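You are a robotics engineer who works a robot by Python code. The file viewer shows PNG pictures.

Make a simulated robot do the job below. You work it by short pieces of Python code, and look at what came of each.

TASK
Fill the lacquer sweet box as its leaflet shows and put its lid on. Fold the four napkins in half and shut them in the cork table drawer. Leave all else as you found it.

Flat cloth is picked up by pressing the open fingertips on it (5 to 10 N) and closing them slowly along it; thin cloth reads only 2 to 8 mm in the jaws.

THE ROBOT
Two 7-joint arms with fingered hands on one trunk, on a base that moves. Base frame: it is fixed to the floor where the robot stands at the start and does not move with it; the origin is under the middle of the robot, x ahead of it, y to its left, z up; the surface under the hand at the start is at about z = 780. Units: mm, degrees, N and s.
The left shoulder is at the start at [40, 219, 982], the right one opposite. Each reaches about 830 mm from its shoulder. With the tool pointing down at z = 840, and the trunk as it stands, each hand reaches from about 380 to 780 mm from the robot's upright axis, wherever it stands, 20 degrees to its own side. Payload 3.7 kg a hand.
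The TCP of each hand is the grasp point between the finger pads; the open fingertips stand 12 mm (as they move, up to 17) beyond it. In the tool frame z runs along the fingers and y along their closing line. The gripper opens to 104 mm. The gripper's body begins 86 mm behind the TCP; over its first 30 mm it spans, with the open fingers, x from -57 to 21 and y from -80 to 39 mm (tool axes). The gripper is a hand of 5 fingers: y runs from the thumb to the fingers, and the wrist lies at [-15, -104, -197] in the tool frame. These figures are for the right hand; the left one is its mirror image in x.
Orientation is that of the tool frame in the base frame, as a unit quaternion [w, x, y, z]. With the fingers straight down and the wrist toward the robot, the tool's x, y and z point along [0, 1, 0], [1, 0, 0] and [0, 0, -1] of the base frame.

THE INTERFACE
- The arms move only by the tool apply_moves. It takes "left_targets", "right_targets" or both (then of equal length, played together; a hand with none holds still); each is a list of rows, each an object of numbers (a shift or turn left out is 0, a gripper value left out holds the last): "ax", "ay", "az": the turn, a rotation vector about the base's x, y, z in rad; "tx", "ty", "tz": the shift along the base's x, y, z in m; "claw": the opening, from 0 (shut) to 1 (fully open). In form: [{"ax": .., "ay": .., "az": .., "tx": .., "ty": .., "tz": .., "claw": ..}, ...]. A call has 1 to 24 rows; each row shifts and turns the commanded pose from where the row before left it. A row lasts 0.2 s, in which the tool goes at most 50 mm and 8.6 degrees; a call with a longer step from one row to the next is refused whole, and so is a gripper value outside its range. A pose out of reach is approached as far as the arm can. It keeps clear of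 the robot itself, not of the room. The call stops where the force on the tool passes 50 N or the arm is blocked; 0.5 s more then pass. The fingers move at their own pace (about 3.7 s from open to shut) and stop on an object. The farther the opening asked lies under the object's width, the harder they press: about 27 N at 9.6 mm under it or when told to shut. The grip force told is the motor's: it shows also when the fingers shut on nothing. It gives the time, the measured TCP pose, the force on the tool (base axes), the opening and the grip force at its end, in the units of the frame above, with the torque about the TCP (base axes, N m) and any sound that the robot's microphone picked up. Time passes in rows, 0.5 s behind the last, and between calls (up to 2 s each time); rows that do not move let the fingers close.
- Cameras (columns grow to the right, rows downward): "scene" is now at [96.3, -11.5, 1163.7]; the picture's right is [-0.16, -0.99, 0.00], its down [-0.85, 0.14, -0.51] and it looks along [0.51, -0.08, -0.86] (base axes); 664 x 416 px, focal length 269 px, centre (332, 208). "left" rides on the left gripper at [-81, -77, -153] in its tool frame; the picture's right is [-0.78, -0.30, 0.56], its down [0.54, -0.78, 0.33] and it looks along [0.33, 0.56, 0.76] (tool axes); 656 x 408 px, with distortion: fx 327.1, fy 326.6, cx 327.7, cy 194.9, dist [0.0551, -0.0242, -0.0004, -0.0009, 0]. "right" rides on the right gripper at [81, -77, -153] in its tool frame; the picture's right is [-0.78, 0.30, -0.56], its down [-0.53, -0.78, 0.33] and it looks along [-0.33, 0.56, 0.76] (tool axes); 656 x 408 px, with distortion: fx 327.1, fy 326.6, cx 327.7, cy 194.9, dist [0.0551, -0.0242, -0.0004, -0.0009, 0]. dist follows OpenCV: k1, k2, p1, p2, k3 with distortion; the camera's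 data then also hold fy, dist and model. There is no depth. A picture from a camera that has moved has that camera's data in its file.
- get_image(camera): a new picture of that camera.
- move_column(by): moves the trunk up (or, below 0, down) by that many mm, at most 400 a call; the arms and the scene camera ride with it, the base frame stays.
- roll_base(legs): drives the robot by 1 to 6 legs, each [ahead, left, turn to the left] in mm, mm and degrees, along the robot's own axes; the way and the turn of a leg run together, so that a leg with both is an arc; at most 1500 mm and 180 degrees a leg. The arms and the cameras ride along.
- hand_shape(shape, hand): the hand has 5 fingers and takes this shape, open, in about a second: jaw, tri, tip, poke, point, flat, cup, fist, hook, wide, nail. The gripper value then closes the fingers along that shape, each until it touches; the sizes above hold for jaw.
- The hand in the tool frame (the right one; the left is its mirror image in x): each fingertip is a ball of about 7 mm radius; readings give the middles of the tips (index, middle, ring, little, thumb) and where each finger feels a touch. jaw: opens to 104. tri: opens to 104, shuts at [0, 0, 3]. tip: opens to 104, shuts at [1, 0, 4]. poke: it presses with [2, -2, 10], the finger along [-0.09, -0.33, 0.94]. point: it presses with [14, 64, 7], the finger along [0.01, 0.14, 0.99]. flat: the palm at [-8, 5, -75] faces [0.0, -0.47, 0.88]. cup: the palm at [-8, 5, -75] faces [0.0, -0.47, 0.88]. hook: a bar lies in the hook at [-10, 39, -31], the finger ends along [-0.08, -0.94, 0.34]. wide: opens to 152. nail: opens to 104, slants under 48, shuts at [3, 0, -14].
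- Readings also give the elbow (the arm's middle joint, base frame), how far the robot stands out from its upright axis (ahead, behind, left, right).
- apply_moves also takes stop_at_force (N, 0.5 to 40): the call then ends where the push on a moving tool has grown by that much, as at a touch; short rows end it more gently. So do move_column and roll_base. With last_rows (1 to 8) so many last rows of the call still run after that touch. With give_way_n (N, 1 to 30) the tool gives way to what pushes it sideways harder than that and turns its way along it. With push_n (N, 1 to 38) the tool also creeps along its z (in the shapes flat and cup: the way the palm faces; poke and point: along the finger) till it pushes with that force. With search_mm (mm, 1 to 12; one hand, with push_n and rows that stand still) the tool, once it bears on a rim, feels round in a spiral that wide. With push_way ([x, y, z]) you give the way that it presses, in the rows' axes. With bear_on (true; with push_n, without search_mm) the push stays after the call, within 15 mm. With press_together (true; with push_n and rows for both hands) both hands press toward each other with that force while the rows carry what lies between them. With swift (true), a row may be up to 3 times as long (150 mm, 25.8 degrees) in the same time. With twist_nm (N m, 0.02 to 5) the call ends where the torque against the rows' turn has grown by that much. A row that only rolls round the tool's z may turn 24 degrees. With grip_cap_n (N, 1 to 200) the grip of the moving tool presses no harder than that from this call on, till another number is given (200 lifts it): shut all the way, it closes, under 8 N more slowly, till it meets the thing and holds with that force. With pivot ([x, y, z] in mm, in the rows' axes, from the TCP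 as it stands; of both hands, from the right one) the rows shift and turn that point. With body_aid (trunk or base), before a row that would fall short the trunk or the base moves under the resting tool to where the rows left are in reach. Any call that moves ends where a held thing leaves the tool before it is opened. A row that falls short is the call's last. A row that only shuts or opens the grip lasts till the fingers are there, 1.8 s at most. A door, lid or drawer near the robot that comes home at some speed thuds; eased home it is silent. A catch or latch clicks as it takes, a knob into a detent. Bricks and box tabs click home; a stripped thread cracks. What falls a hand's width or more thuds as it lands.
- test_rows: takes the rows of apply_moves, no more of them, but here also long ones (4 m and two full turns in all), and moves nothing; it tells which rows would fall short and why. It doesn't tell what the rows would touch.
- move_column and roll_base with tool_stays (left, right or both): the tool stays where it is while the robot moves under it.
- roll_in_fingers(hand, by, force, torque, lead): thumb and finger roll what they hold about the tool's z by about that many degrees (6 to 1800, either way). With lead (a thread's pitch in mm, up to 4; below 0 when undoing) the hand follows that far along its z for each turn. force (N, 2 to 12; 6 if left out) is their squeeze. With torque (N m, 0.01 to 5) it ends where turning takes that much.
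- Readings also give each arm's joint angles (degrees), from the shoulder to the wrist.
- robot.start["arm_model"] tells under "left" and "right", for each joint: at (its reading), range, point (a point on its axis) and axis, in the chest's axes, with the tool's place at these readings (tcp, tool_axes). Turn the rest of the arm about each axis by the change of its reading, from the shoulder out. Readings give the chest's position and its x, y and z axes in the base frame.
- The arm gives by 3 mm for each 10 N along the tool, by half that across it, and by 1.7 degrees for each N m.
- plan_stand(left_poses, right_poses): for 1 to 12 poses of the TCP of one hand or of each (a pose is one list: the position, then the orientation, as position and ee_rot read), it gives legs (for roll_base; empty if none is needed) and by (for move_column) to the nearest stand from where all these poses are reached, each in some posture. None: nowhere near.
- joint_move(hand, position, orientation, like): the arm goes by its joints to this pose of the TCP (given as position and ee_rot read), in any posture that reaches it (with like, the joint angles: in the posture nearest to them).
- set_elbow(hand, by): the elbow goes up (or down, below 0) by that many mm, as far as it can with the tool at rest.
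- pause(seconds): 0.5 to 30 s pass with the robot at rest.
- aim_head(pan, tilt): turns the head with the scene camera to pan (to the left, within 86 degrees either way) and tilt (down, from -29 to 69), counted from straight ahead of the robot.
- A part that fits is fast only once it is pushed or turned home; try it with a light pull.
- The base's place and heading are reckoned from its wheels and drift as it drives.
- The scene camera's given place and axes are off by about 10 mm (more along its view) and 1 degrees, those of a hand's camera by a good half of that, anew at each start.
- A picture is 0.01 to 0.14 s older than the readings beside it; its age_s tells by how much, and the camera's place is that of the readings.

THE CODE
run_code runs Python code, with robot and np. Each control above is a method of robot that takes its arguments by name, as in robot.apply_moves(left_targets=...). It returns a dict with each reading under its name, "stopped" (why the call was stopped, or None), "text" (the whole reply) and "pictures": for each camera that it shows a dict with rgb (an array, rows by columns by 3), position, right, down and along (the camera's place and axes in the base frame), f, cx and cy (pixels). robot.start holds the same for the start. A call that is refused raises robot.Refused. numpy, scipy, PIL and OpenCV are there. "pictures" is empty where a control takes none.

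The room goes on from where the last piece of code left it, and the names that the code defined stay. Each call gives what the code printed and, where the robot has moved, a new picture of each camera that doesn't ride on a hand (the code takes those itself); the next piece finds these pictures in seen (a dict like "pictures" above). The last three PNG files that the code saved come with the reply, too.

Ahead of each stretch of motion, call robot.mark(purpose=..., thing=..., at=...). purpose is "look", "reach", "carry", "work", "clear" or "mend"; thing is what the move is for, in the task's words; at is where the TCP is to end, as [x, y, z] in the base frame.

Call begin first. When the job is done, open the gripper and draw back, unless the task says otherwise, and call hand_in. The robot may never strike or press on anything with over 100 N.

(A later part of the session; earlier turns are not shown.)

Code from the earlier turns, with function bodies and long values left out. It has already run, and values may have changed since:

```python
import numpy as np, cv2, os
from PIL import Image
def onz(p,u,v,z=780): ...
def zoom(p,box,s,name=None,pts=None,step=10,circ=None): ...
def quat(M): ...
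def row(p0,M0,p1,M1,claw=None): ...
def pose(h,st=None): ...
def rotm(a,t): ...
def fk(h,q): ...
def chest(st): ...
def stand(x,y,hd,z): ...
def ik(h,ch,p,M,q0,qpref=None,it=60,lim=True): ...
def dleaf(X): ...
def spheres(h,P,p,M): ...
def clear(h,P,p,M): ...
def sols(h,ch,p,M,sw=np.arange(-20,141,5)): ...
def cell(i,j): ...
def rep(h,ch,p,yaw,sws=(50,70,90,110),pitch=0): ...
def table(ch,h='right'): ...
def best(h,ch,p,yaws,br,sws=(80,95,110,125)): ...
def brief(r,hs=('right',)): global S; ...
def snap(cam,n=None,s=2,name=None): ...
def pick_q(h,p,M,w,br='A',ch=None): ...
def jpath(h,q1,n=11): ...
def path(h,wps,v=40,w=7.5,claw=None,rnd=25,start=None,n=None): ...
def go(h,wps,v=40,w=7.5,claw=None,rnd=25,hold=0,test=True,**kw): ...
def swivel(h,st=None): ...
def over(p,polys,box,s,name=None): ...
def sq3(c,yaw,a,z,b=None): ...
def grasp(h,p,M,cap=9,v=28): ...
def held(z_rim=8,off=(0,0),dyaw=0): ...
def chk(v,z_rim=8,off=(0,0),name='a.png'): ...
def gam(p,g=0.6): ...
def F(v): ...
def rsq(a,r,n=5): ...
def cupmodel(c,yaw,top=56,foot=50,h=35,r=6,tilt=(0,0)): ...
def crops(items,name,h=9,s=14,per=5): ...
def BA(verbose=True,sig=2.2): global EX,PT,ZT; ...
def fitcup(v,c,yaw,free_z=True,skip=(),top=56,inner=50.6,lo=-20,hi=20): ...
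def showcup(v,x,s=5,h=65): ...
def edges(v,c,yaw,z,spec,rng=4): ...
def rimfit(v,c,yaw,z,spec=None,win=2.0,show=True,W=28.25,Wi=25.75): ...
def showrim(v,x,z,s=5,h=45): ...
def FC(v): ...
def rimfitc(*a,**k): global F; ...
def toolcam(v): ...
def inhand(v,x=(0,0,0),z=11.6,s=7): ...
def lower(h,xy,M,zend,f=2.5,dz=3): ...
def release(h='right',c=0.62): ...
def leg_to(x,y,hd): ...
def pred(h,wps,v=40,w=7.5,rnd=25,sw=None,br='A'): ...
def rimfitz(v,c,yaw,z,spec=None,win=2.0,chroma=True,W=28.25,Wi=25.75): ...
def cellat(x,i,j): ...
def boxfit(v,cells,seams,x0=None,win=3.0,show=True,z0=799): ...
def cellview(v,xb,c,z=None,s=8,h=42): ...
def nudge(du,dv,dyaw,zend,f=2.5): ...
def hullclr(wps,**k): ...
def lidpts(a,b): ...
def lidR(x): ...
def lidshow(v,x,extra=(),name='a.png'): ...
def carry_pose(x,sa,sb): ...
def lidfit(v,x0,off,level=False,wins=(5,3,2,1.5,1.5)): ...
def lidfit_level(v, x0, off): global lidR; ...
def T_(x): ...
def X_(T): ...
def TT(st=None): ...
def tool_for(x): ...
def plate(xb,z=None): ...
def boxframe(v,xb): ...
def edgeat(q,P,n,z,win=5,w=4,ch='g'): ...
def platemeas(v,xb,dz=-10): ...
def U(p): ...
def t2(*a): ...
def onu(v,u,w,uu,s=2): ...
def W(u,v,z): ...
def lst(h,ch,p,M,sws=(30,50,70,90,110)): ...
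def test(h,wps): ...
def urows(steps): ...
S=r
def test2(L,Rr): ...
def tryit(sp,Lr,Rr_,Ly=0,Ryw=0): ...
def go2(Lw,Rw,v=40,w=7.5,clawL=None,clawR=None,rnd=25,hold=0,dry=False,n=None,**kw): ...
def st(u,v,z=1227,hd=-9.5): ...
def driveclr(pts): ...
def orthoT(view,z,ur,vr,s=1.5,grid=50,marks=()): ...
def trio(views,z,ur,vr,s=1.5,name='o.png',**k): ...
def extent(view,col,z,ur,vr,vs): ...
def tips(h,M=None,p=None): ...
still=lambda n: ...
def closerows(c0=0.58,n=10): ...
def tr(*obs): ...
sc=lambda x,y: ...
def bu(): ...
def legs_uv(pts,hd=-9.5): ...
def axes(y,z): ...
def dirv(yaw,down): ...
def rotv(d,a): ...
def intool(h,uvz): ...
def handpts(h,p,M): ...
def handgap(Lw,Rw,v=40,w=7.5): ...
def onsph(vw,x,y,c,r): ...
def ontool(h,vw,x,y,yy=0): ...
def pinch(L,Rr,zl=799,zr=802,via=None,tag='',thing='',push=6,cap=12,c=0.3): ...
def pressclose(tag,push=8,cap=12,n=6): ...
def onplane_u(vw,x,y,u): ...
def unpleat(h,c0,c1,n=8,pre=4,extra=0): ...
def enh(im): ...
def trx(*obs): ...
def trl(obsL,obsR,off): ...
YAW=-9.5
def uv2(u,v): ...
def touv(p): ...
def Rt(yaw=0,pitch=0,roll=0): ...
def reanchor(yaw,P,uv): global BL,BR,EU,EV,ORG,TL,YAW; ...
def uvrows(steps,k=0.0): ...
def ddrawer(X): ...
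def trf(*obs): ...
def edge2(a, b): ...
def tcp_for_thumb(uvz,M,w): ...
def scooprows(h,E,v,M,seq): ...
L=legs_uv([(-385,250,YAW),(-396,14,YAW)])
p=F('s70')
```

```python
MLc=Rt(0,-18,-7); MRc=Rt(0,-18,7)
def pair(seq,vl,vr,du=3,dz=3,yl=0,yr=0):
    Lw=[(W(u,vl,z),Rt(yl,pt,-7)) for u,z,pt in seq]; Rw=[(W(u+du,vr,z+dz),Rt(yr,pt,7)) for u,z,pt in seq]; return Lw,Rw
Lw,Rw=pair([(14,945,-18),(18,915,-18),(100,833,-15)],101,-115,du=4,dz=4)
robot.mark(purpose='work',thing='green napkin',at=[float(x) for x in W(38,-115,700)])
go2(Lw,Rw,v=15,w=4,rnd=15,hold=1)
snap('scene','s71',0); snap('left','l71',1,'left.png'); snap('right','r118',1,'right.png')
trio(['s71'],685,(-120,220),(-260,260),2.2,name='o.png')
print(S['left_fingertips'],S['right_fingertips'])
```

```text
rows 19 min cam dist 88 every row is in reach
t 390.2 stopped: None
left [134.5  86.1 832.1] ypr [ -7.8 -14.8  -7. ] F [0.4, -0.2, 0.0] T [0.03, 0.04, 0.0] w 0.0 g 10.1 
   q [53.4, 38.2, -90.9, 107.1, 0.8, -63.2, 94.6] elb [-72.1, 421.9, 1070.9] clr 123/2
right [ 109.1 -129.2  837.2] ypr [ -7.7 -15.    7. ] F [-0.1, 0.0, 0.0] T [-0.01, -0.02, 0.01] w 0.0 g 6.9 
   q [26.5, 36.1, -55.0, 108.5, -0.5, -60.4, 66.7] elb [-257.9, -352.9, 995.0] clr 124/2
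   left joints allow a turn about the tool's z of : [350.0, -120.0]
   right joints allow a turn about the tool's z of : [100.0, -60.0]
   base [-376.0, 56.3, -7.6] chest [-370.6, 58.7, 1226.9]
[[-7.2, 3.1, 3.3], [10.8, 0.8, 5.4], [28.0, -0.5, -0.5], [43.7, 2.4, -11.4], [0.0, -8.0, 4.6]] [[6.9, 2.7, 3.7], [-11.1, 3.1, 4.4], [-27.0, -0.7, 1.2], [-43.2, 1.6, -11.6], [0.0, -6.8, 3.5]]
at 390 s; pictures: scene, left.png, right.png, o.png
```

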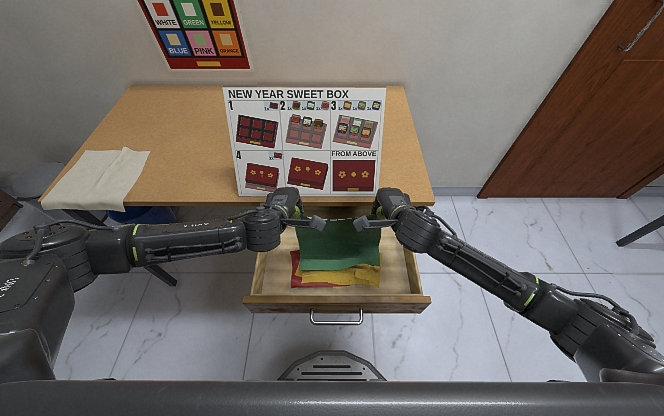

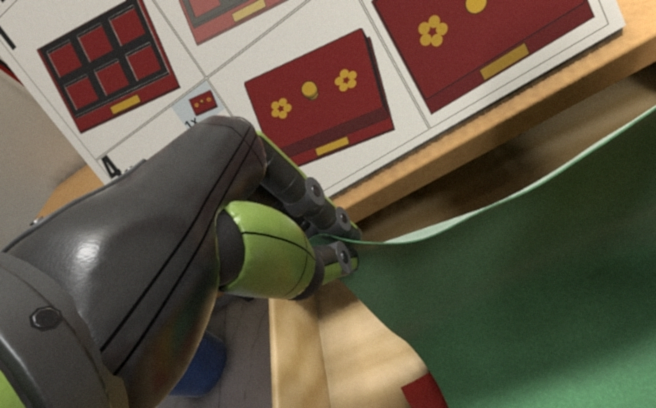

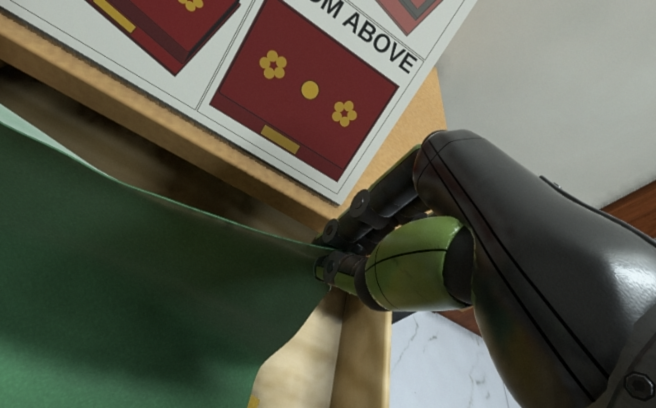

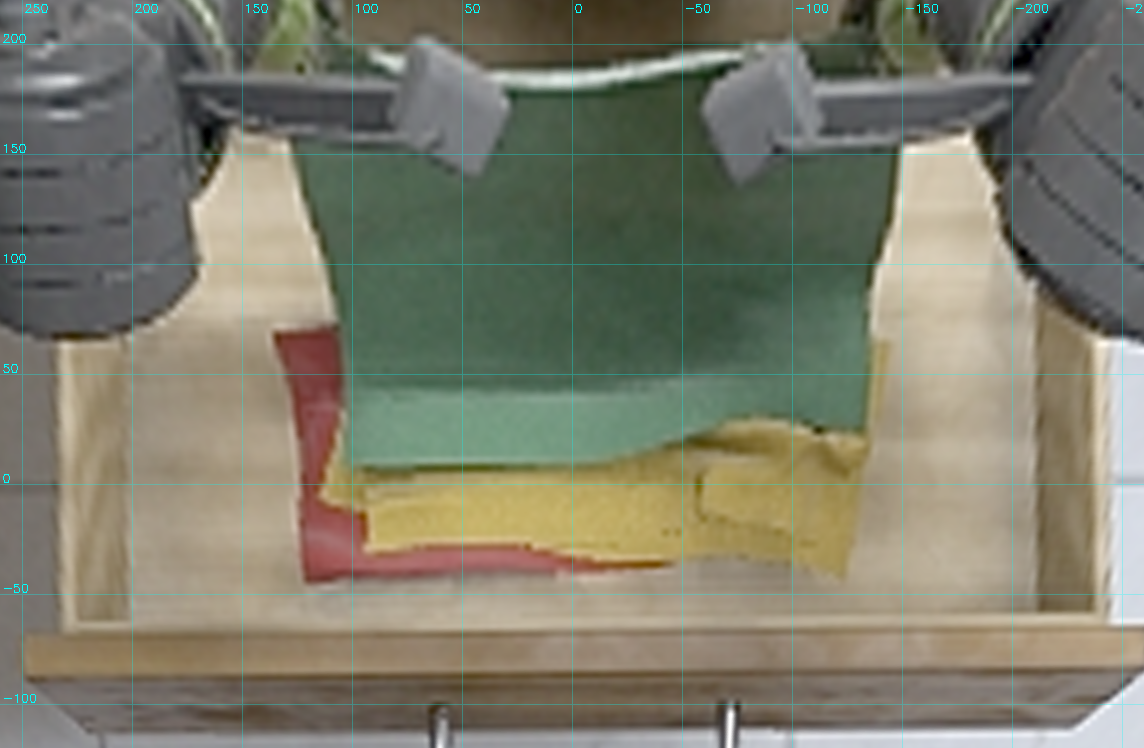

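```python
Lw=[(W(140,101,795),Rt(0,-15,-7)),(W(138,101,789),Rt(0,-15,-7)),(W(98,101,778),Rt(0,-20,-7))]
Rw=[(W(152,-115,797),Rt(0,-15,7)),(W(151,-115,791),Rt(0,-15,7)),(W(113,-115,781),Rt(0,-20,7))]
go2(Lw,Rw,v=12,w=4,rnd=8,hold=1)
snap('scene','s72',0); snap('left','l72',1,'left.png'); snap('right','r119',1,'right.png')
trio(['s72'],682,(-120,220),(-260,260),2.2,name='o.png')
print(S['left_fingertips'],S['right_fingertips'])
```

```text
rows 12 min cam dist 93 every row is in reach
t 393.1 stopped: None
left [130.3  84.5 778.5] ypr [ -7.3 -20.6  -7.1] F [1.0, 0.1, -0.3] T [-0.01, 0.05, -0.06] w 0.0 g 10.2 
   q [45.7, 34.8, -92.9, 98.7, -16.2, -59.8, 103.8] elb [-91.0, 409.1, 1038.0] clr 105/2
right [ 117.7 -131.1  781.4] ypr [ -7.1 -20.    6.9] F [0.0, 0.1, 0.1] T [0.0, 0.0, 0.01] w 0.0 g 6.9 
   q [20.8, 32.5, -54.9, 97.7, -14.7, -47.7, 72.8] elb [-276.1, -332.9, 974.1] clr 92/2
   left joints allow a turn about the tool's z of : [330.0, -150.0]
   right joints allow a turn about the tool's z of : [100.0, -330.0]
   base [-376.0, 56.3, -7.6] chest [-371.1, 58.8, 1228.1]
[[-7.2, 3.1, 3.3], [10.8, 0.8, 5.4], [28.0, -0.5, -0.5], [43.7, 2.4, -11.4], [0.0, -8.0, 4.6]] [[6.9, 2.7, 3.7], [-11.1, 3.1, 4.4], [-27.0, -0.7, 1.2], [-43.2, 1.6, -11.6], [0.0, -6.8, 3.5]]
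at 393 s; pictures: scene, left.png, right.png, o.png
```

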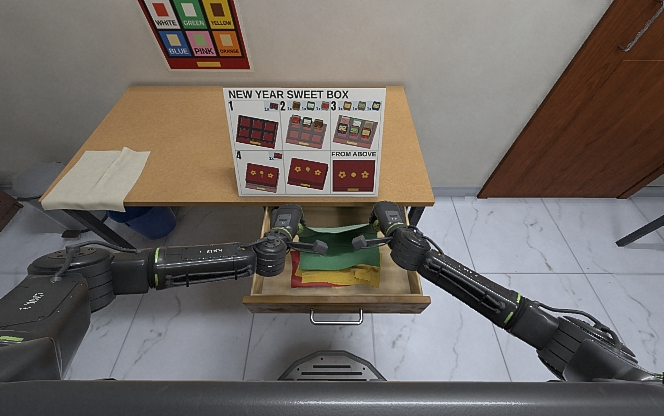

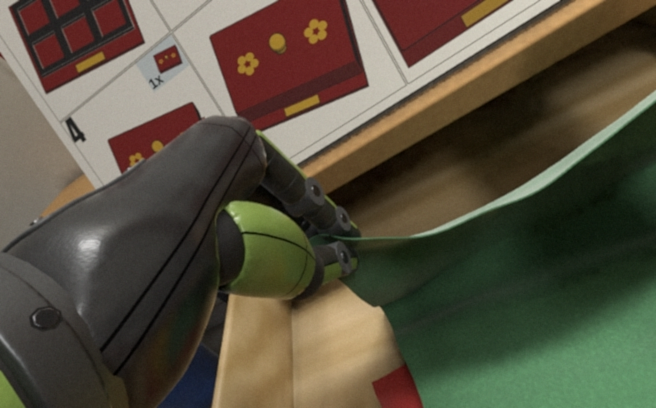

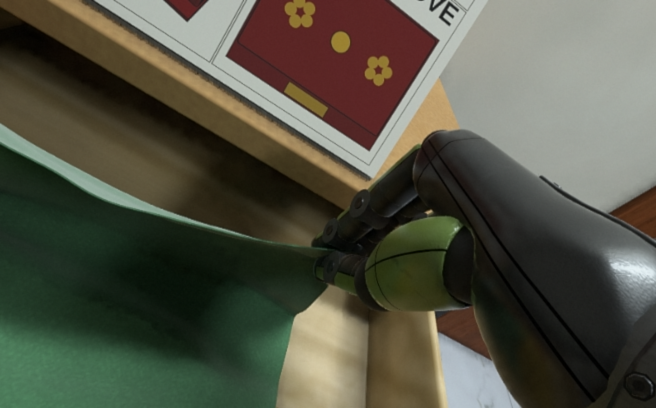

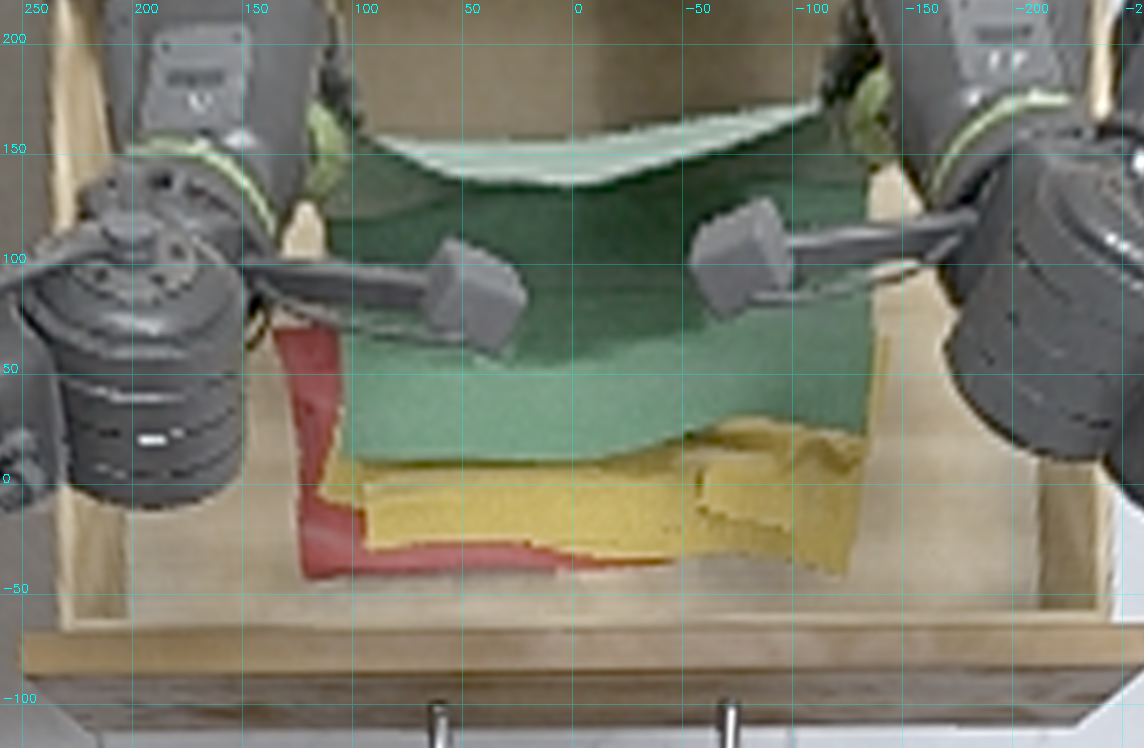

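```python
Lw=[(W(65,99,752),Rt(0,-22,-7)),(W(44,97,726),Rt(0,-22,-7))]
Rw=[(W(80,-117,756),Rt(0,-22,7)),(W(58,-119,731),Rt(0,-22,7))]
go2(Lw,Rw,v=12,w=4,rnd=10,hold=1)
snap('scene','s73',0); snap('left','l73',1,'left.png'); snap('right','r120',1,'right.png')
trio(['s73'],682,(-120,220),(-260,260),2.2,name='o.png')
print(S['left_fingertips'],S['right_fingertips'])
```

```text
rows 9 min cam dist 94 every row is in reach
t 395.2 stopped: None
left [ 78.1  87.3 725.4] ypr [ -7.4 -21.7  -7.2] F [0.8, 0.1, -0.1] T [0.01, 0.05, -0.05] w 0.0 g 10.0 
   q [37.0, 33.2, -95.6, 95.8, -29.1, -61.9, 111.7] elb [-120.0, 404.8, 1005.9] clr 146/2
right [  63.6 -127.3  730.8] ypr [ -7.7 -22.1   7. ] F [-0.1, 0.2, 0.2] T [-0.02, -0.01, -0.02] w 0.0 g 7.0 
   q [9.3, 31.8, -53.5, 96.6, -32.2, -43.3, 83.2] elb [-327.0, -322.9, 955.1] clr 134/2
   left joints allow a turn about the tool's z of : [330.0, -150.0]
   right joints allow a turn about the tool's z of : [90.0, -320.0]
   base [-376.0, 56.3, -7.6] chest [-371.7, 58.5, 1227.3]
[[-7.2, 3.1, 3.3], [10.8, 0.8, 5.4], [28.0, -0.5, -0.5], [43.7, 2.4, -11.4], [0.0, -8.0, 4.6]] [[6.9, 2.7, 3.7], [-11.1, 3.1, 4.4], [-27.0, -0.7, 1.2], [-43.2, 1.6, -11.6], [0.0, -6.8, 3.5]]
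at 395 s; pictures: scene, left.png, right.png, o.png
```

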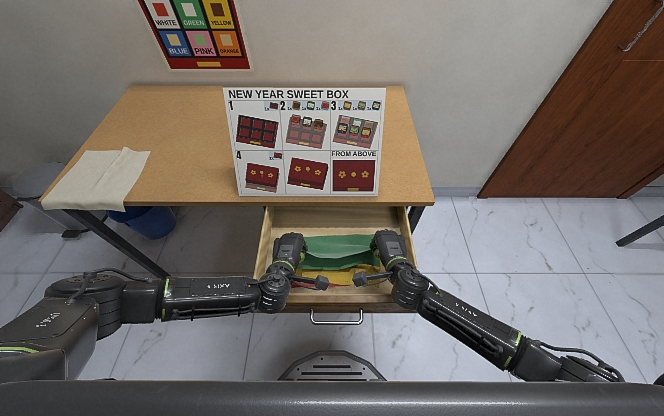

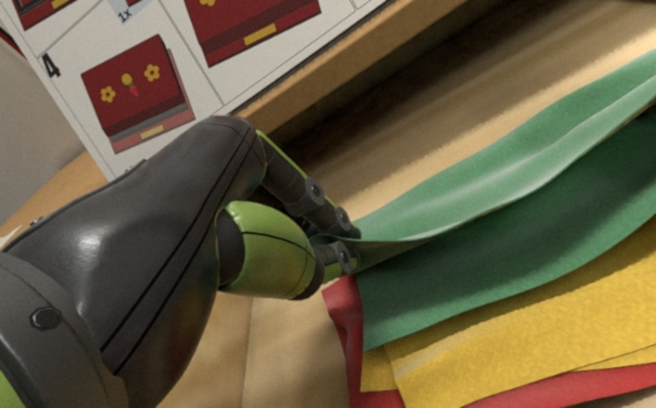

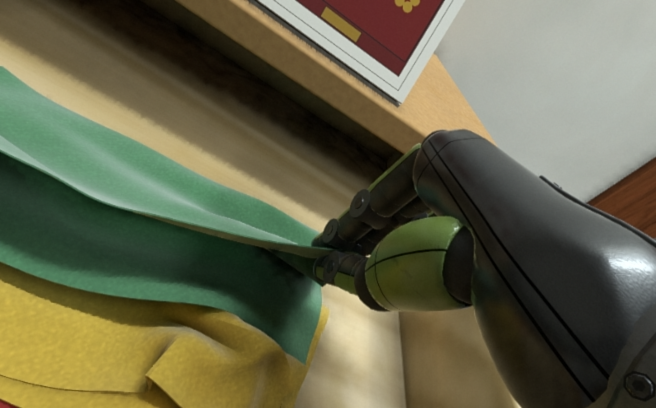

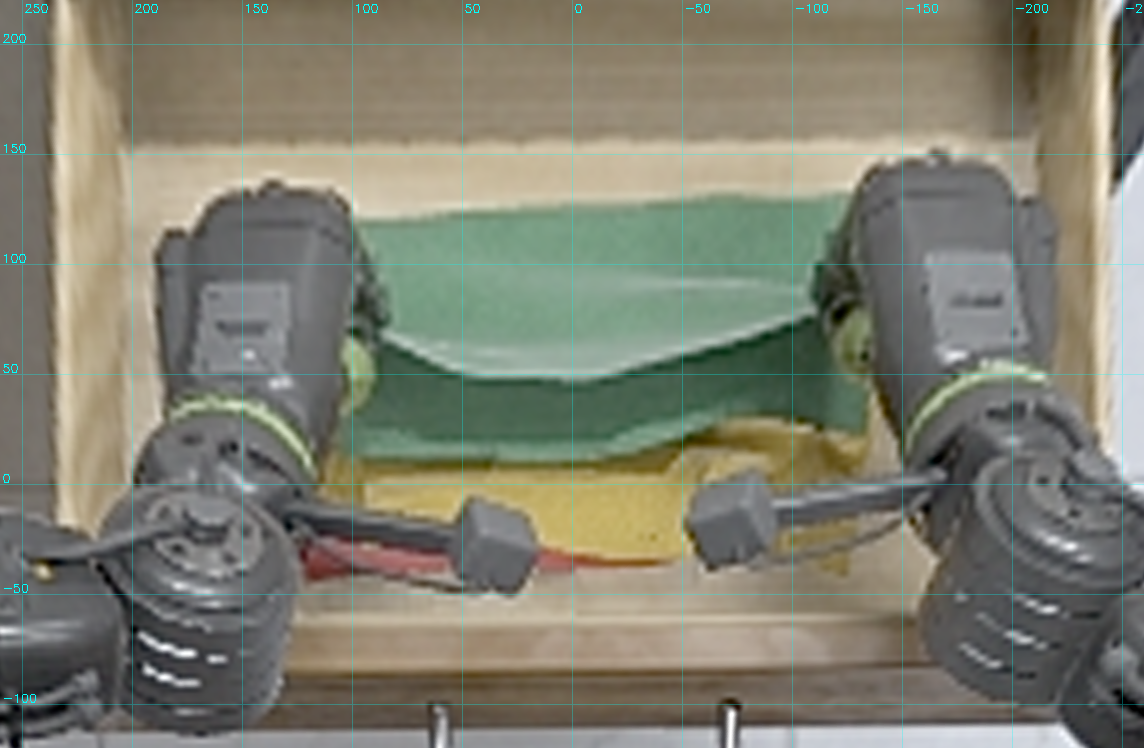

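```python
for vw,x,y in (('l73',364,351),('r120',305,364)):
    print(vw,[U(onz(F(vw),x,y,z)).tolist() for z in (672,678,684,690)])
print(trf(('l73',364,351),('s73',301.5,270.5)), trf(('r120',305,364),('s73',380.5,265.3)))
print(U(pose('left')[0]),U(pose('right')[0])); print(tips('left'),tips('right'))
Image.fromarray(np.hstack([zoom(F('l73'),(290,190,460,400),4),zoom(F('r120'),(200,190,400,400),4)])).save('z1.png')
zoom(F('s72'),(285,240,395,295),12,'z2.png')
```

```text
l73 [[11.0, 115.0, 672.0], [8.0, 112.0, 678.0], [4.0, 110.0, 684.0], [1.0, 107.0, 690.0]]
r120 [[28.0, -141.0, 672.0], [24.0, -138.0, 678.0], [21.0, -135.0, 684.0], [18.0, -132.0, 690.0]]
(array([-15.1,  91.9, 724.3]), [4.0, 4.0]) (array([  26.2, -138.4,  676.7]), [1.0, 1.0])
[ 44.  96. 725.] [  58. -118.  731.]
[[ 48.2  88.9 717.3]
 [ 47.6 106.5 712.5]
 [ 45.  124.3 715.4]
 [ 44.3 141.2 724.7]
 [ 38.7  95.9 711.2]] [[  61.8 -110.9  722.2]
 [  63.2 -128.7  719.7]
 [  59.2 -144.9  719.4]
 [  57.2 -162.5  730.2]
 [  53.2 -117.8  718. ]]
at 395 s; pictures: z1.png, z2.png
```

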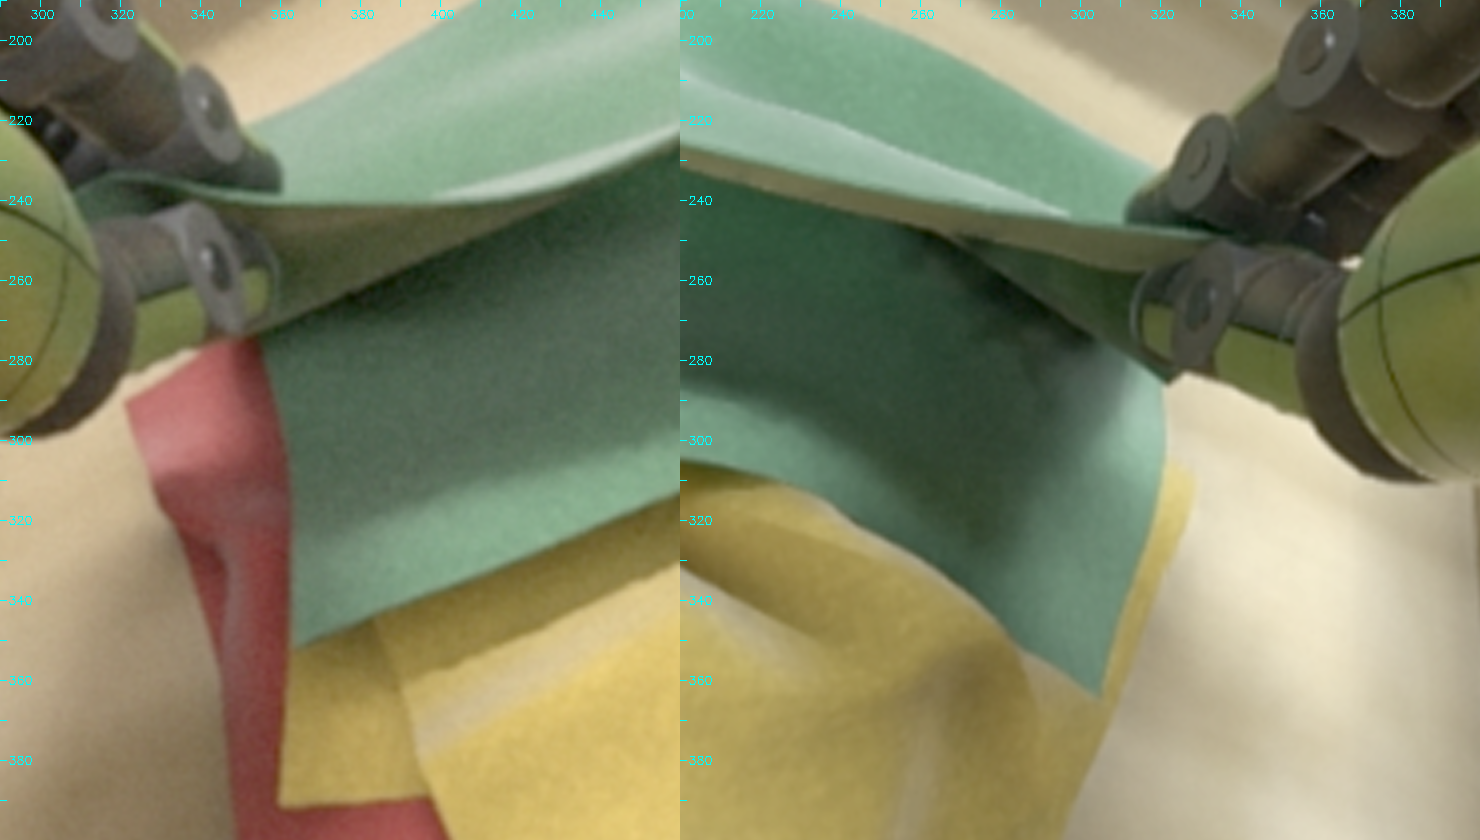

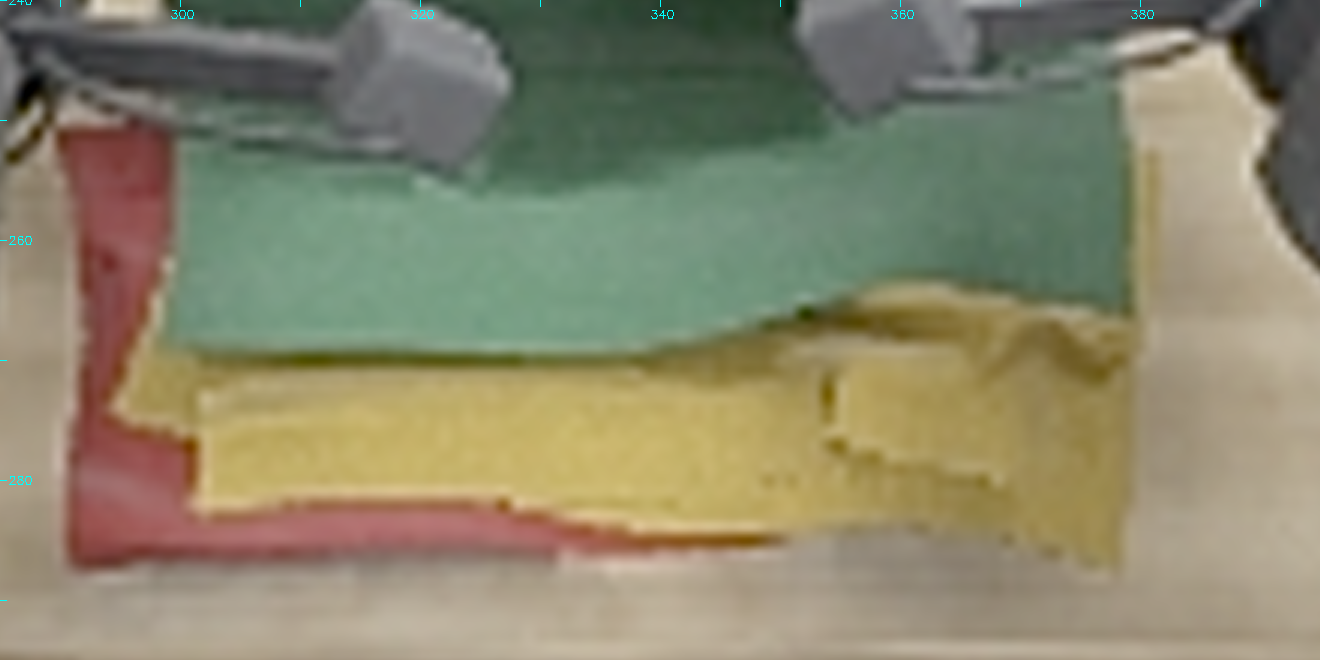

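```python
Lw=[(W(30,94,709),Rt(0,-23,-7)),(W(21,93,698),Rt(0,-23,-7))]
Rw=[(W(50,-119,713),Rt(0,-25,7)),(W(43,-119,702),Rt(0,-25,7))]
go2(Lw,Rw,v=9,w=4,rnd=6,hold=1)
snap('scene','s74',0); snap('left','l74',1,'left.png'); snap('right','r121',1,'right.png')
trio(['s74'],682,(-120,220),(-260,260),2.2,name='o.png')
```

```text
rows 7 min cam dist 90 every row is in reach
t 396.8 stopped: None
left [ 54.7  87.  698.2] ypr [ -7.6 -22.9  -6.8] F [0.9, 0.4, -0.1] T [-0.03, 0.05, -0.08] w 0.0 g 9.7 
   q [32.5, 31.3, -96.3, 92.0, -35.7, -62.7, 115.4] elb [-137.0, 398.0, 988.9] clr 172/2
right [  48.2 -126.8  702.1] ypr [ -7.7 -24.8   7. ] F [0.2, 0.1, 0.0] T [0.0, 0.0, 0.0] w 0.0 g 6.7 
   q [4.1, 29.0, -51.1, 91.3, -45.8, -38.3, 91.6] elb [-348.9, -307.1, 945.1] clr 153/2
   left joints allow a turn about the tool's z of : [320.0, -140.0]
   right joints allow a turn about the tool's z of : [90.0, -310.0]
   base [-376.0, 56.3, -7.6] chest [-372.0, 58.5, 1227.3]
at 397 s; pictures: scene, left.png, right.png, o.png
```

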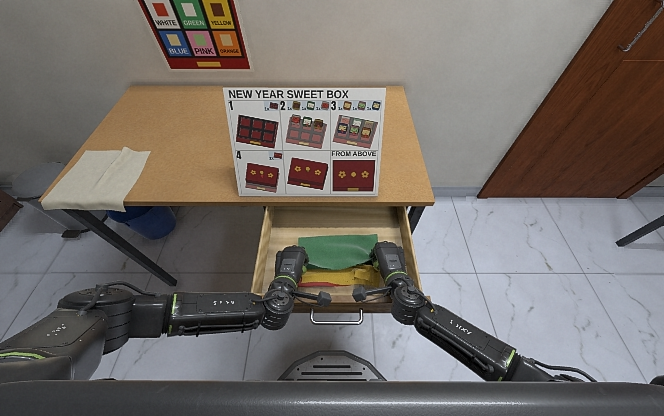

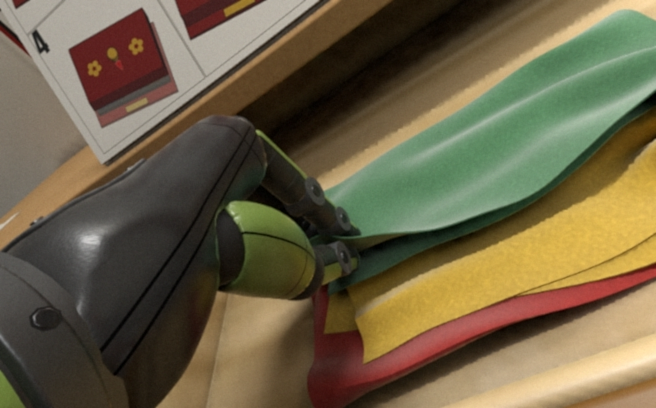

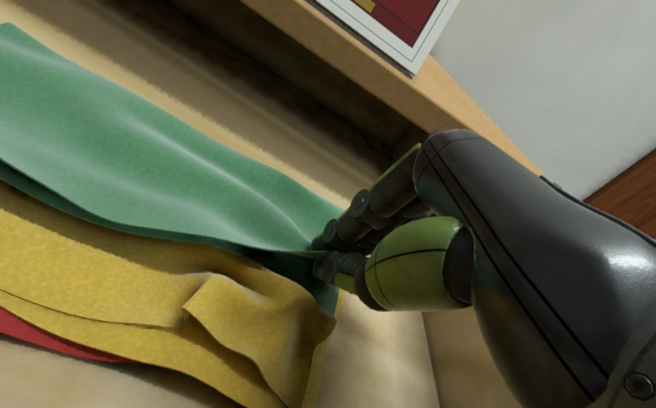

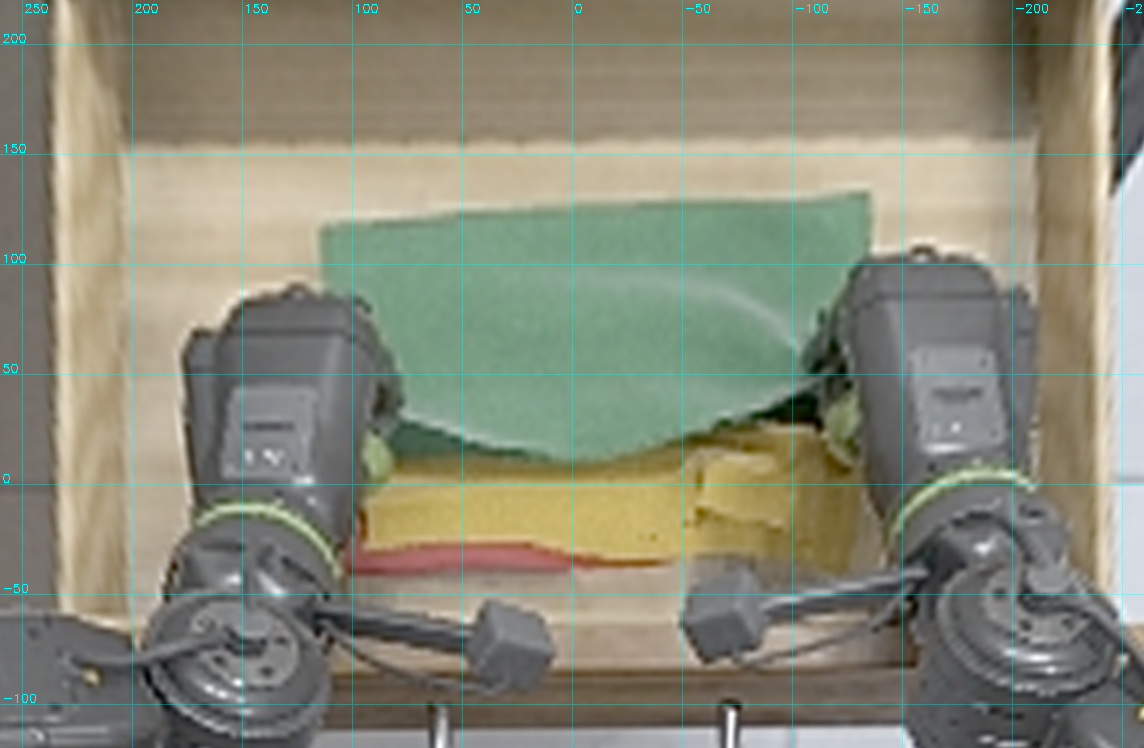

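```python
robot.mark(purpose='clear',thing='green napkin',at=[float(x) for x in W(15,-115,860)])
op=[dict(tz=0.001,claw=0.3) for _ in range(6)]
brief(robot.apply_moves(left_targets=op,right_targets=op),('left','right'))
snap('left','l75',0); snap('right','r122',0)
Image.fromarray(np.hstack([zoom(F('l75'),(290,170,460,380),4),zoom(F('r122'),(200,170,400,380),4)])).save('z1.png')
print(tips('left'),tips('right'))
```

```text
t 398.3 stopped: None
left [ 54.3  87.  704.1] ypr [ -7.6 -22.9  -6.8] F [0.7, -0.2, 0.3] T [0.05, 0.08, 0.0] w 30.4 g 0.0 
   q [32.7, 31.8, -96.1, 93.5, -35.1, -63.3, 114.4] elb [-136.0, 399.9, 990.9] clr 172/2
right [  48.6 -126.7  708. ] ypr [ -7.7 -24.8   7. ] F [0.2, 0.2, 0.0] T [-0.01, 0.0, -0.01] w 29.4 g 0.0 
   q [4.2, 29.5, -51.1, 92.6, -44.5, -39.0, 90.4] elb [-349.0, -309.0, 946.1] clr 152/2
   left joints allow a turn about the tool's z of : [320.0, -140.0]
   right joints allow a turn about the tool's z of : [90.0, -320.0]
   base [-376.0, 56.3, -7.6] chest [-372.0, 58.5, 1227.3]
[[ 44.   86.3 702.8]
 [ 44.5 103.4 700.9]
 [ 43.2 119.7 702.3]
 [ 41.8 135.4 712.8]
 [  0.7  91.7 685.2]] [[  65.8 -113.9  707.6]
 [  66.4 -130.3  705.9]
 [  65.3 -146.1  707.6]
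 [  63.3 -162.3  717.6]
 [  22.4 -118.8  687.9]]
at 398 s; pictures: scene, z1.png
```

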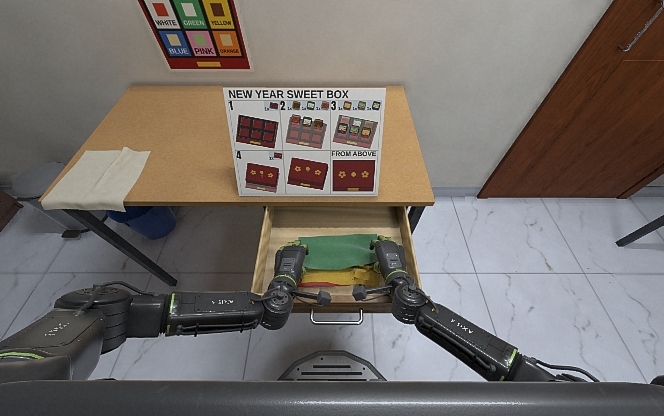

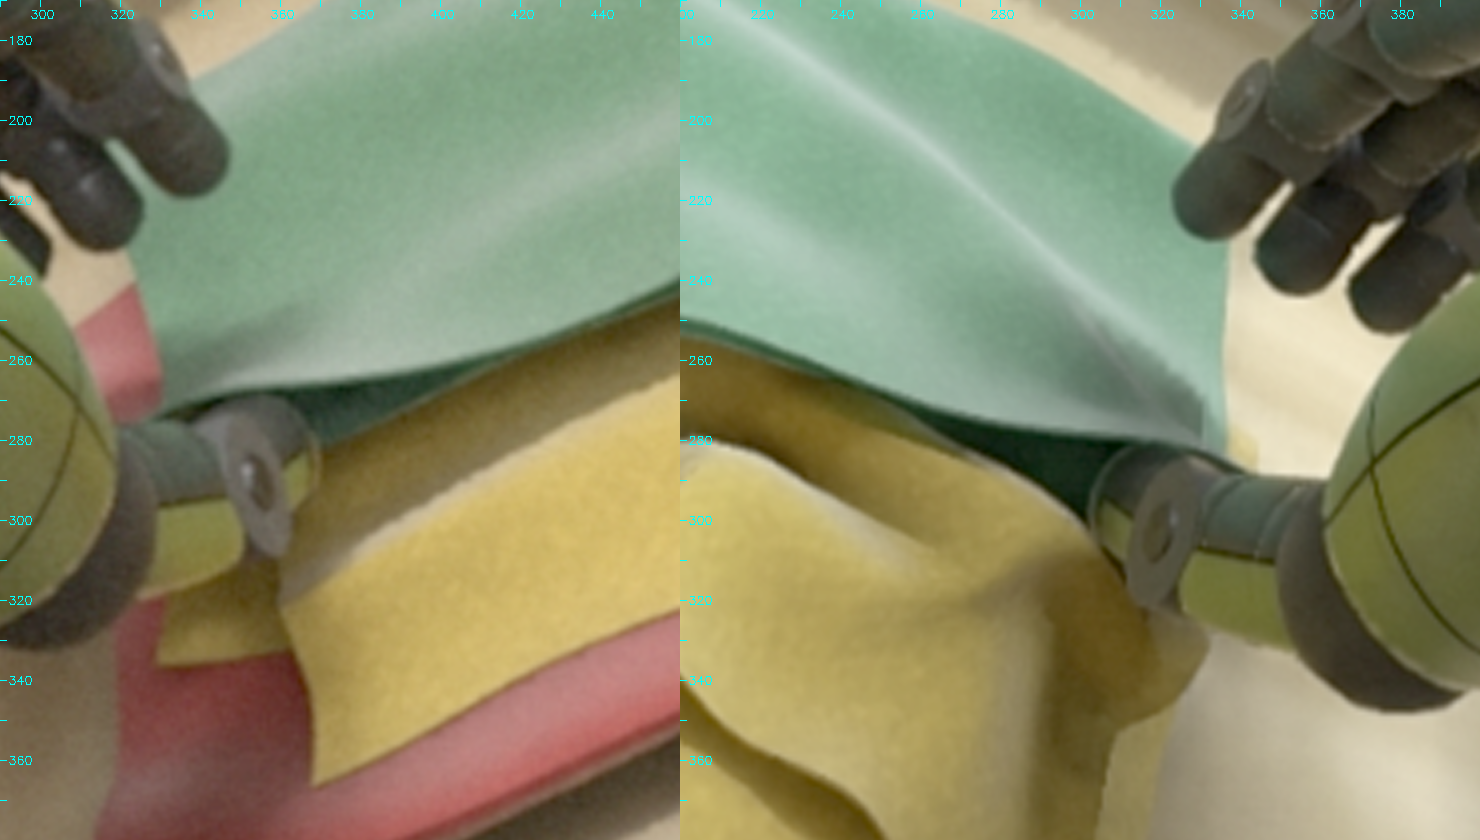

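```python
Lw=[(W(12,93,716),Rt(0,-22,-7)),(W(8,94,745),Rt(0,-22,-7)),(W(20,100,850),Rt(0,-25,-7))]
Rw=[(W(34,-119,720),Rt(0,-24,7)),(W(28,-119,749),Rt(0,-24,7)),(W(24,-114,854),Rt(0,-25,7))]
cl=lambda t:0.3 if t<0.4 else 0.48
go2(Lw,Rw,v=18,w=4,rnd=8,clawL=cl,clawR=cl)
snap('scene','s76',0); snap('left','l76',1,'left.png'); snap('right','r123',1,'right.png')
trio(['s76'],682,(-120,220),(-260,260),2.2,name='o.png')
```

```text
rows 10 min cam dist 90 every row is in reach
t 400.9 stopped: None
left [ 55.5  94.5 849.7] ypr [ -7.8 -25.   -6.8] F [0.7, 0.1, -0.2] T [-0.01, 0.02, -0.05] w 49.4 g 0.0 
   q [41.9, 41.8, -92.8, 122.2, -23.1, -76.3, 99.7] elb [-114.0, 444.0, 1042.1] clr 207/2
right [  29.9 -118.6  853.7] ypr [ -7.7 -25.2   7. ] F [0.1, 0.1, 0.1] T [0.0, 0.0, 0.01] w 47.7 g 0.1 
   q [8.0, 39.4, -51.8, 123.9, -24.7, -60.7, 73.4] elb [-341.0, -356.9, 977.9] clr 208/2
   left joints allow a turn about the tool's z of : [330.0, -90.0]
   right joints allow a turn about the tool's z of : [90.0, -100.0]
   base [-376.0, 56.3, -7.6] chest [-371.9, 58.6, 1227.7]
at 401 s; pictures: scene, left.png, right.png, o.png
```

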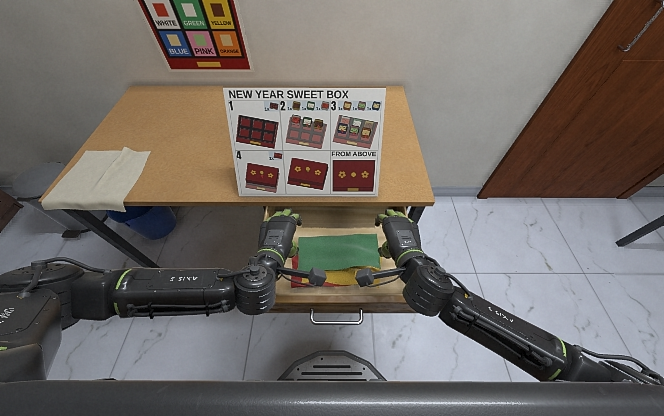

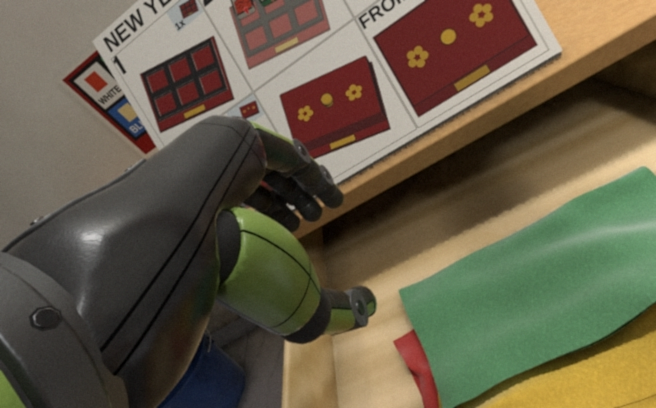

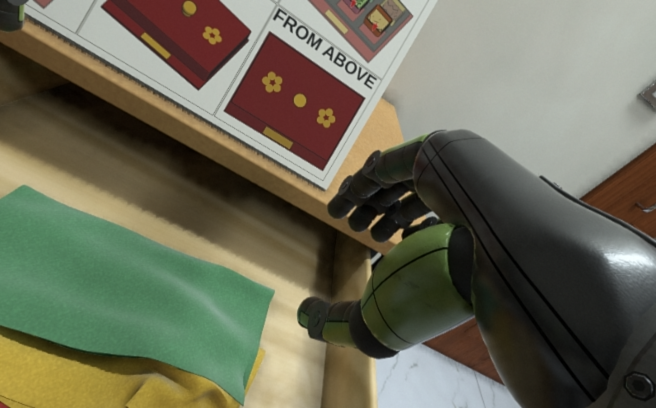

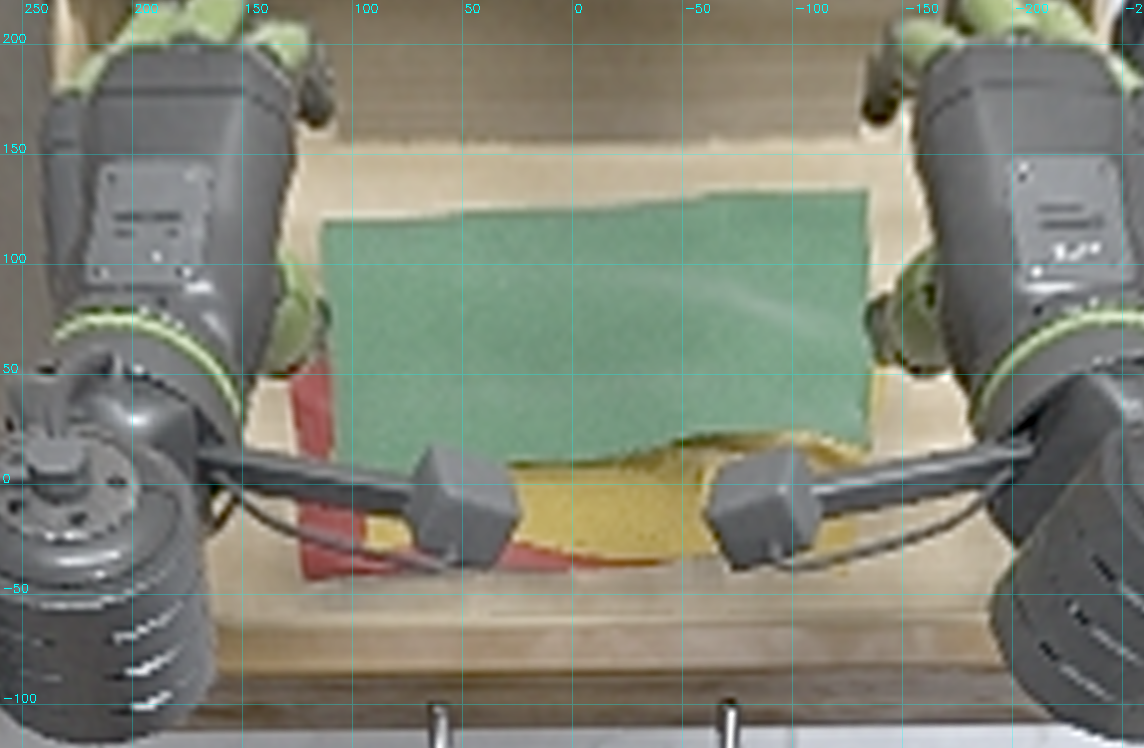

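```python
p=F('s63')
print('cabinet foot',U(onz(p,90,214,0)),U(onz(p,57,272,0)),'bin',U(onz(p,150,243,0)))
p=F('s57'); print(U(onz(p,90,244,0)),U(onz(p,30,345,0)))
print('white',U(onz(F('s69'),194.5,228.5,760)),U(onz(F('s69'),280,231,760)))
driveclr([(-385,250),(-330,760)]); print(S['stands out'])
```

```text
cabinet foot [ 731. 2044.    0.] [ 338. 2015.    0.] bin [ 526. 1572.    0.]
[ 748. 2042.    0.] [ 206. 2041.    0.]
white [169. 879. 760.] [163. 631. 760.]
[(207, 301), (206, 300), (204, 298), (203, 296), (201, 295), (200, 293), (198, 291), (197, 290), (196, 288), (194, 286), (193, 286)]
[(193, 286), (188, 290), (183, 303), (178, 323), (175, 350), (183, 382), (201, 418), (227, 457), (260, 498), (298, 540), (338, 585)]
[470.0, 290.0, 480.0, 480.0]
at 401 s; pictures: none, as the robot has not moved
```

```python
L=legs_uv([(-385,280,YAW),(-332,760,YAW)]); print(L)
robot.mark(purpose='reach',thing='white napkin',at=[float(x) for x in W(183,652,775)])
brief(robot.roll_base(legs=L),('left','right'))
print(bu(),U(pose('left')[0]),U(pose('right')[0]))
snap('scene','s77',2,'scene.png'); snap('left','l77',1,'left.png'); snap('right','r124',1,'right.png')
```

```text
[[16.58119187850459, 273.96072030068865, 0.04999999999999982], [53.00000000000002, 480.00000000000006, 0.0]]
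t 405.7 stopped: None
left [220.5 827.9 850.2] ypr [ -7.7 -25.1  -6.7] F [0.7, -0.1, -0.3] T [0.01, 0.02, -0.02] w 49.4 g 0.0 
   q [41.8, 41.8, -92.8, 122.3, -23.2, -76.4, 99.7] elb [50.0, 1177.8, 1041.0] clr 562/3
right [196.4 615.4 853.7] ypr [ -7.5 -25.2   7.1] F [0.0, 0.0, 0.3] T [-0.01, 0.01, 0.0] w 47.7 g 0.0 
   q [7.9, 39.4, -51.8, 123.9, -24.8, -60.7, 73.4] elb [-173.1, 376.2, 978.0] clr 336/2
   base [-210.1, 794.8, -7.4] chest [-206.2, 790.5, 1227.7]
[-334.3  759.9] [ 88. 849. 850.] [ 92. 636. 854.]
at 406 s; pictures: scene, scene.png, left.png, right.png
```

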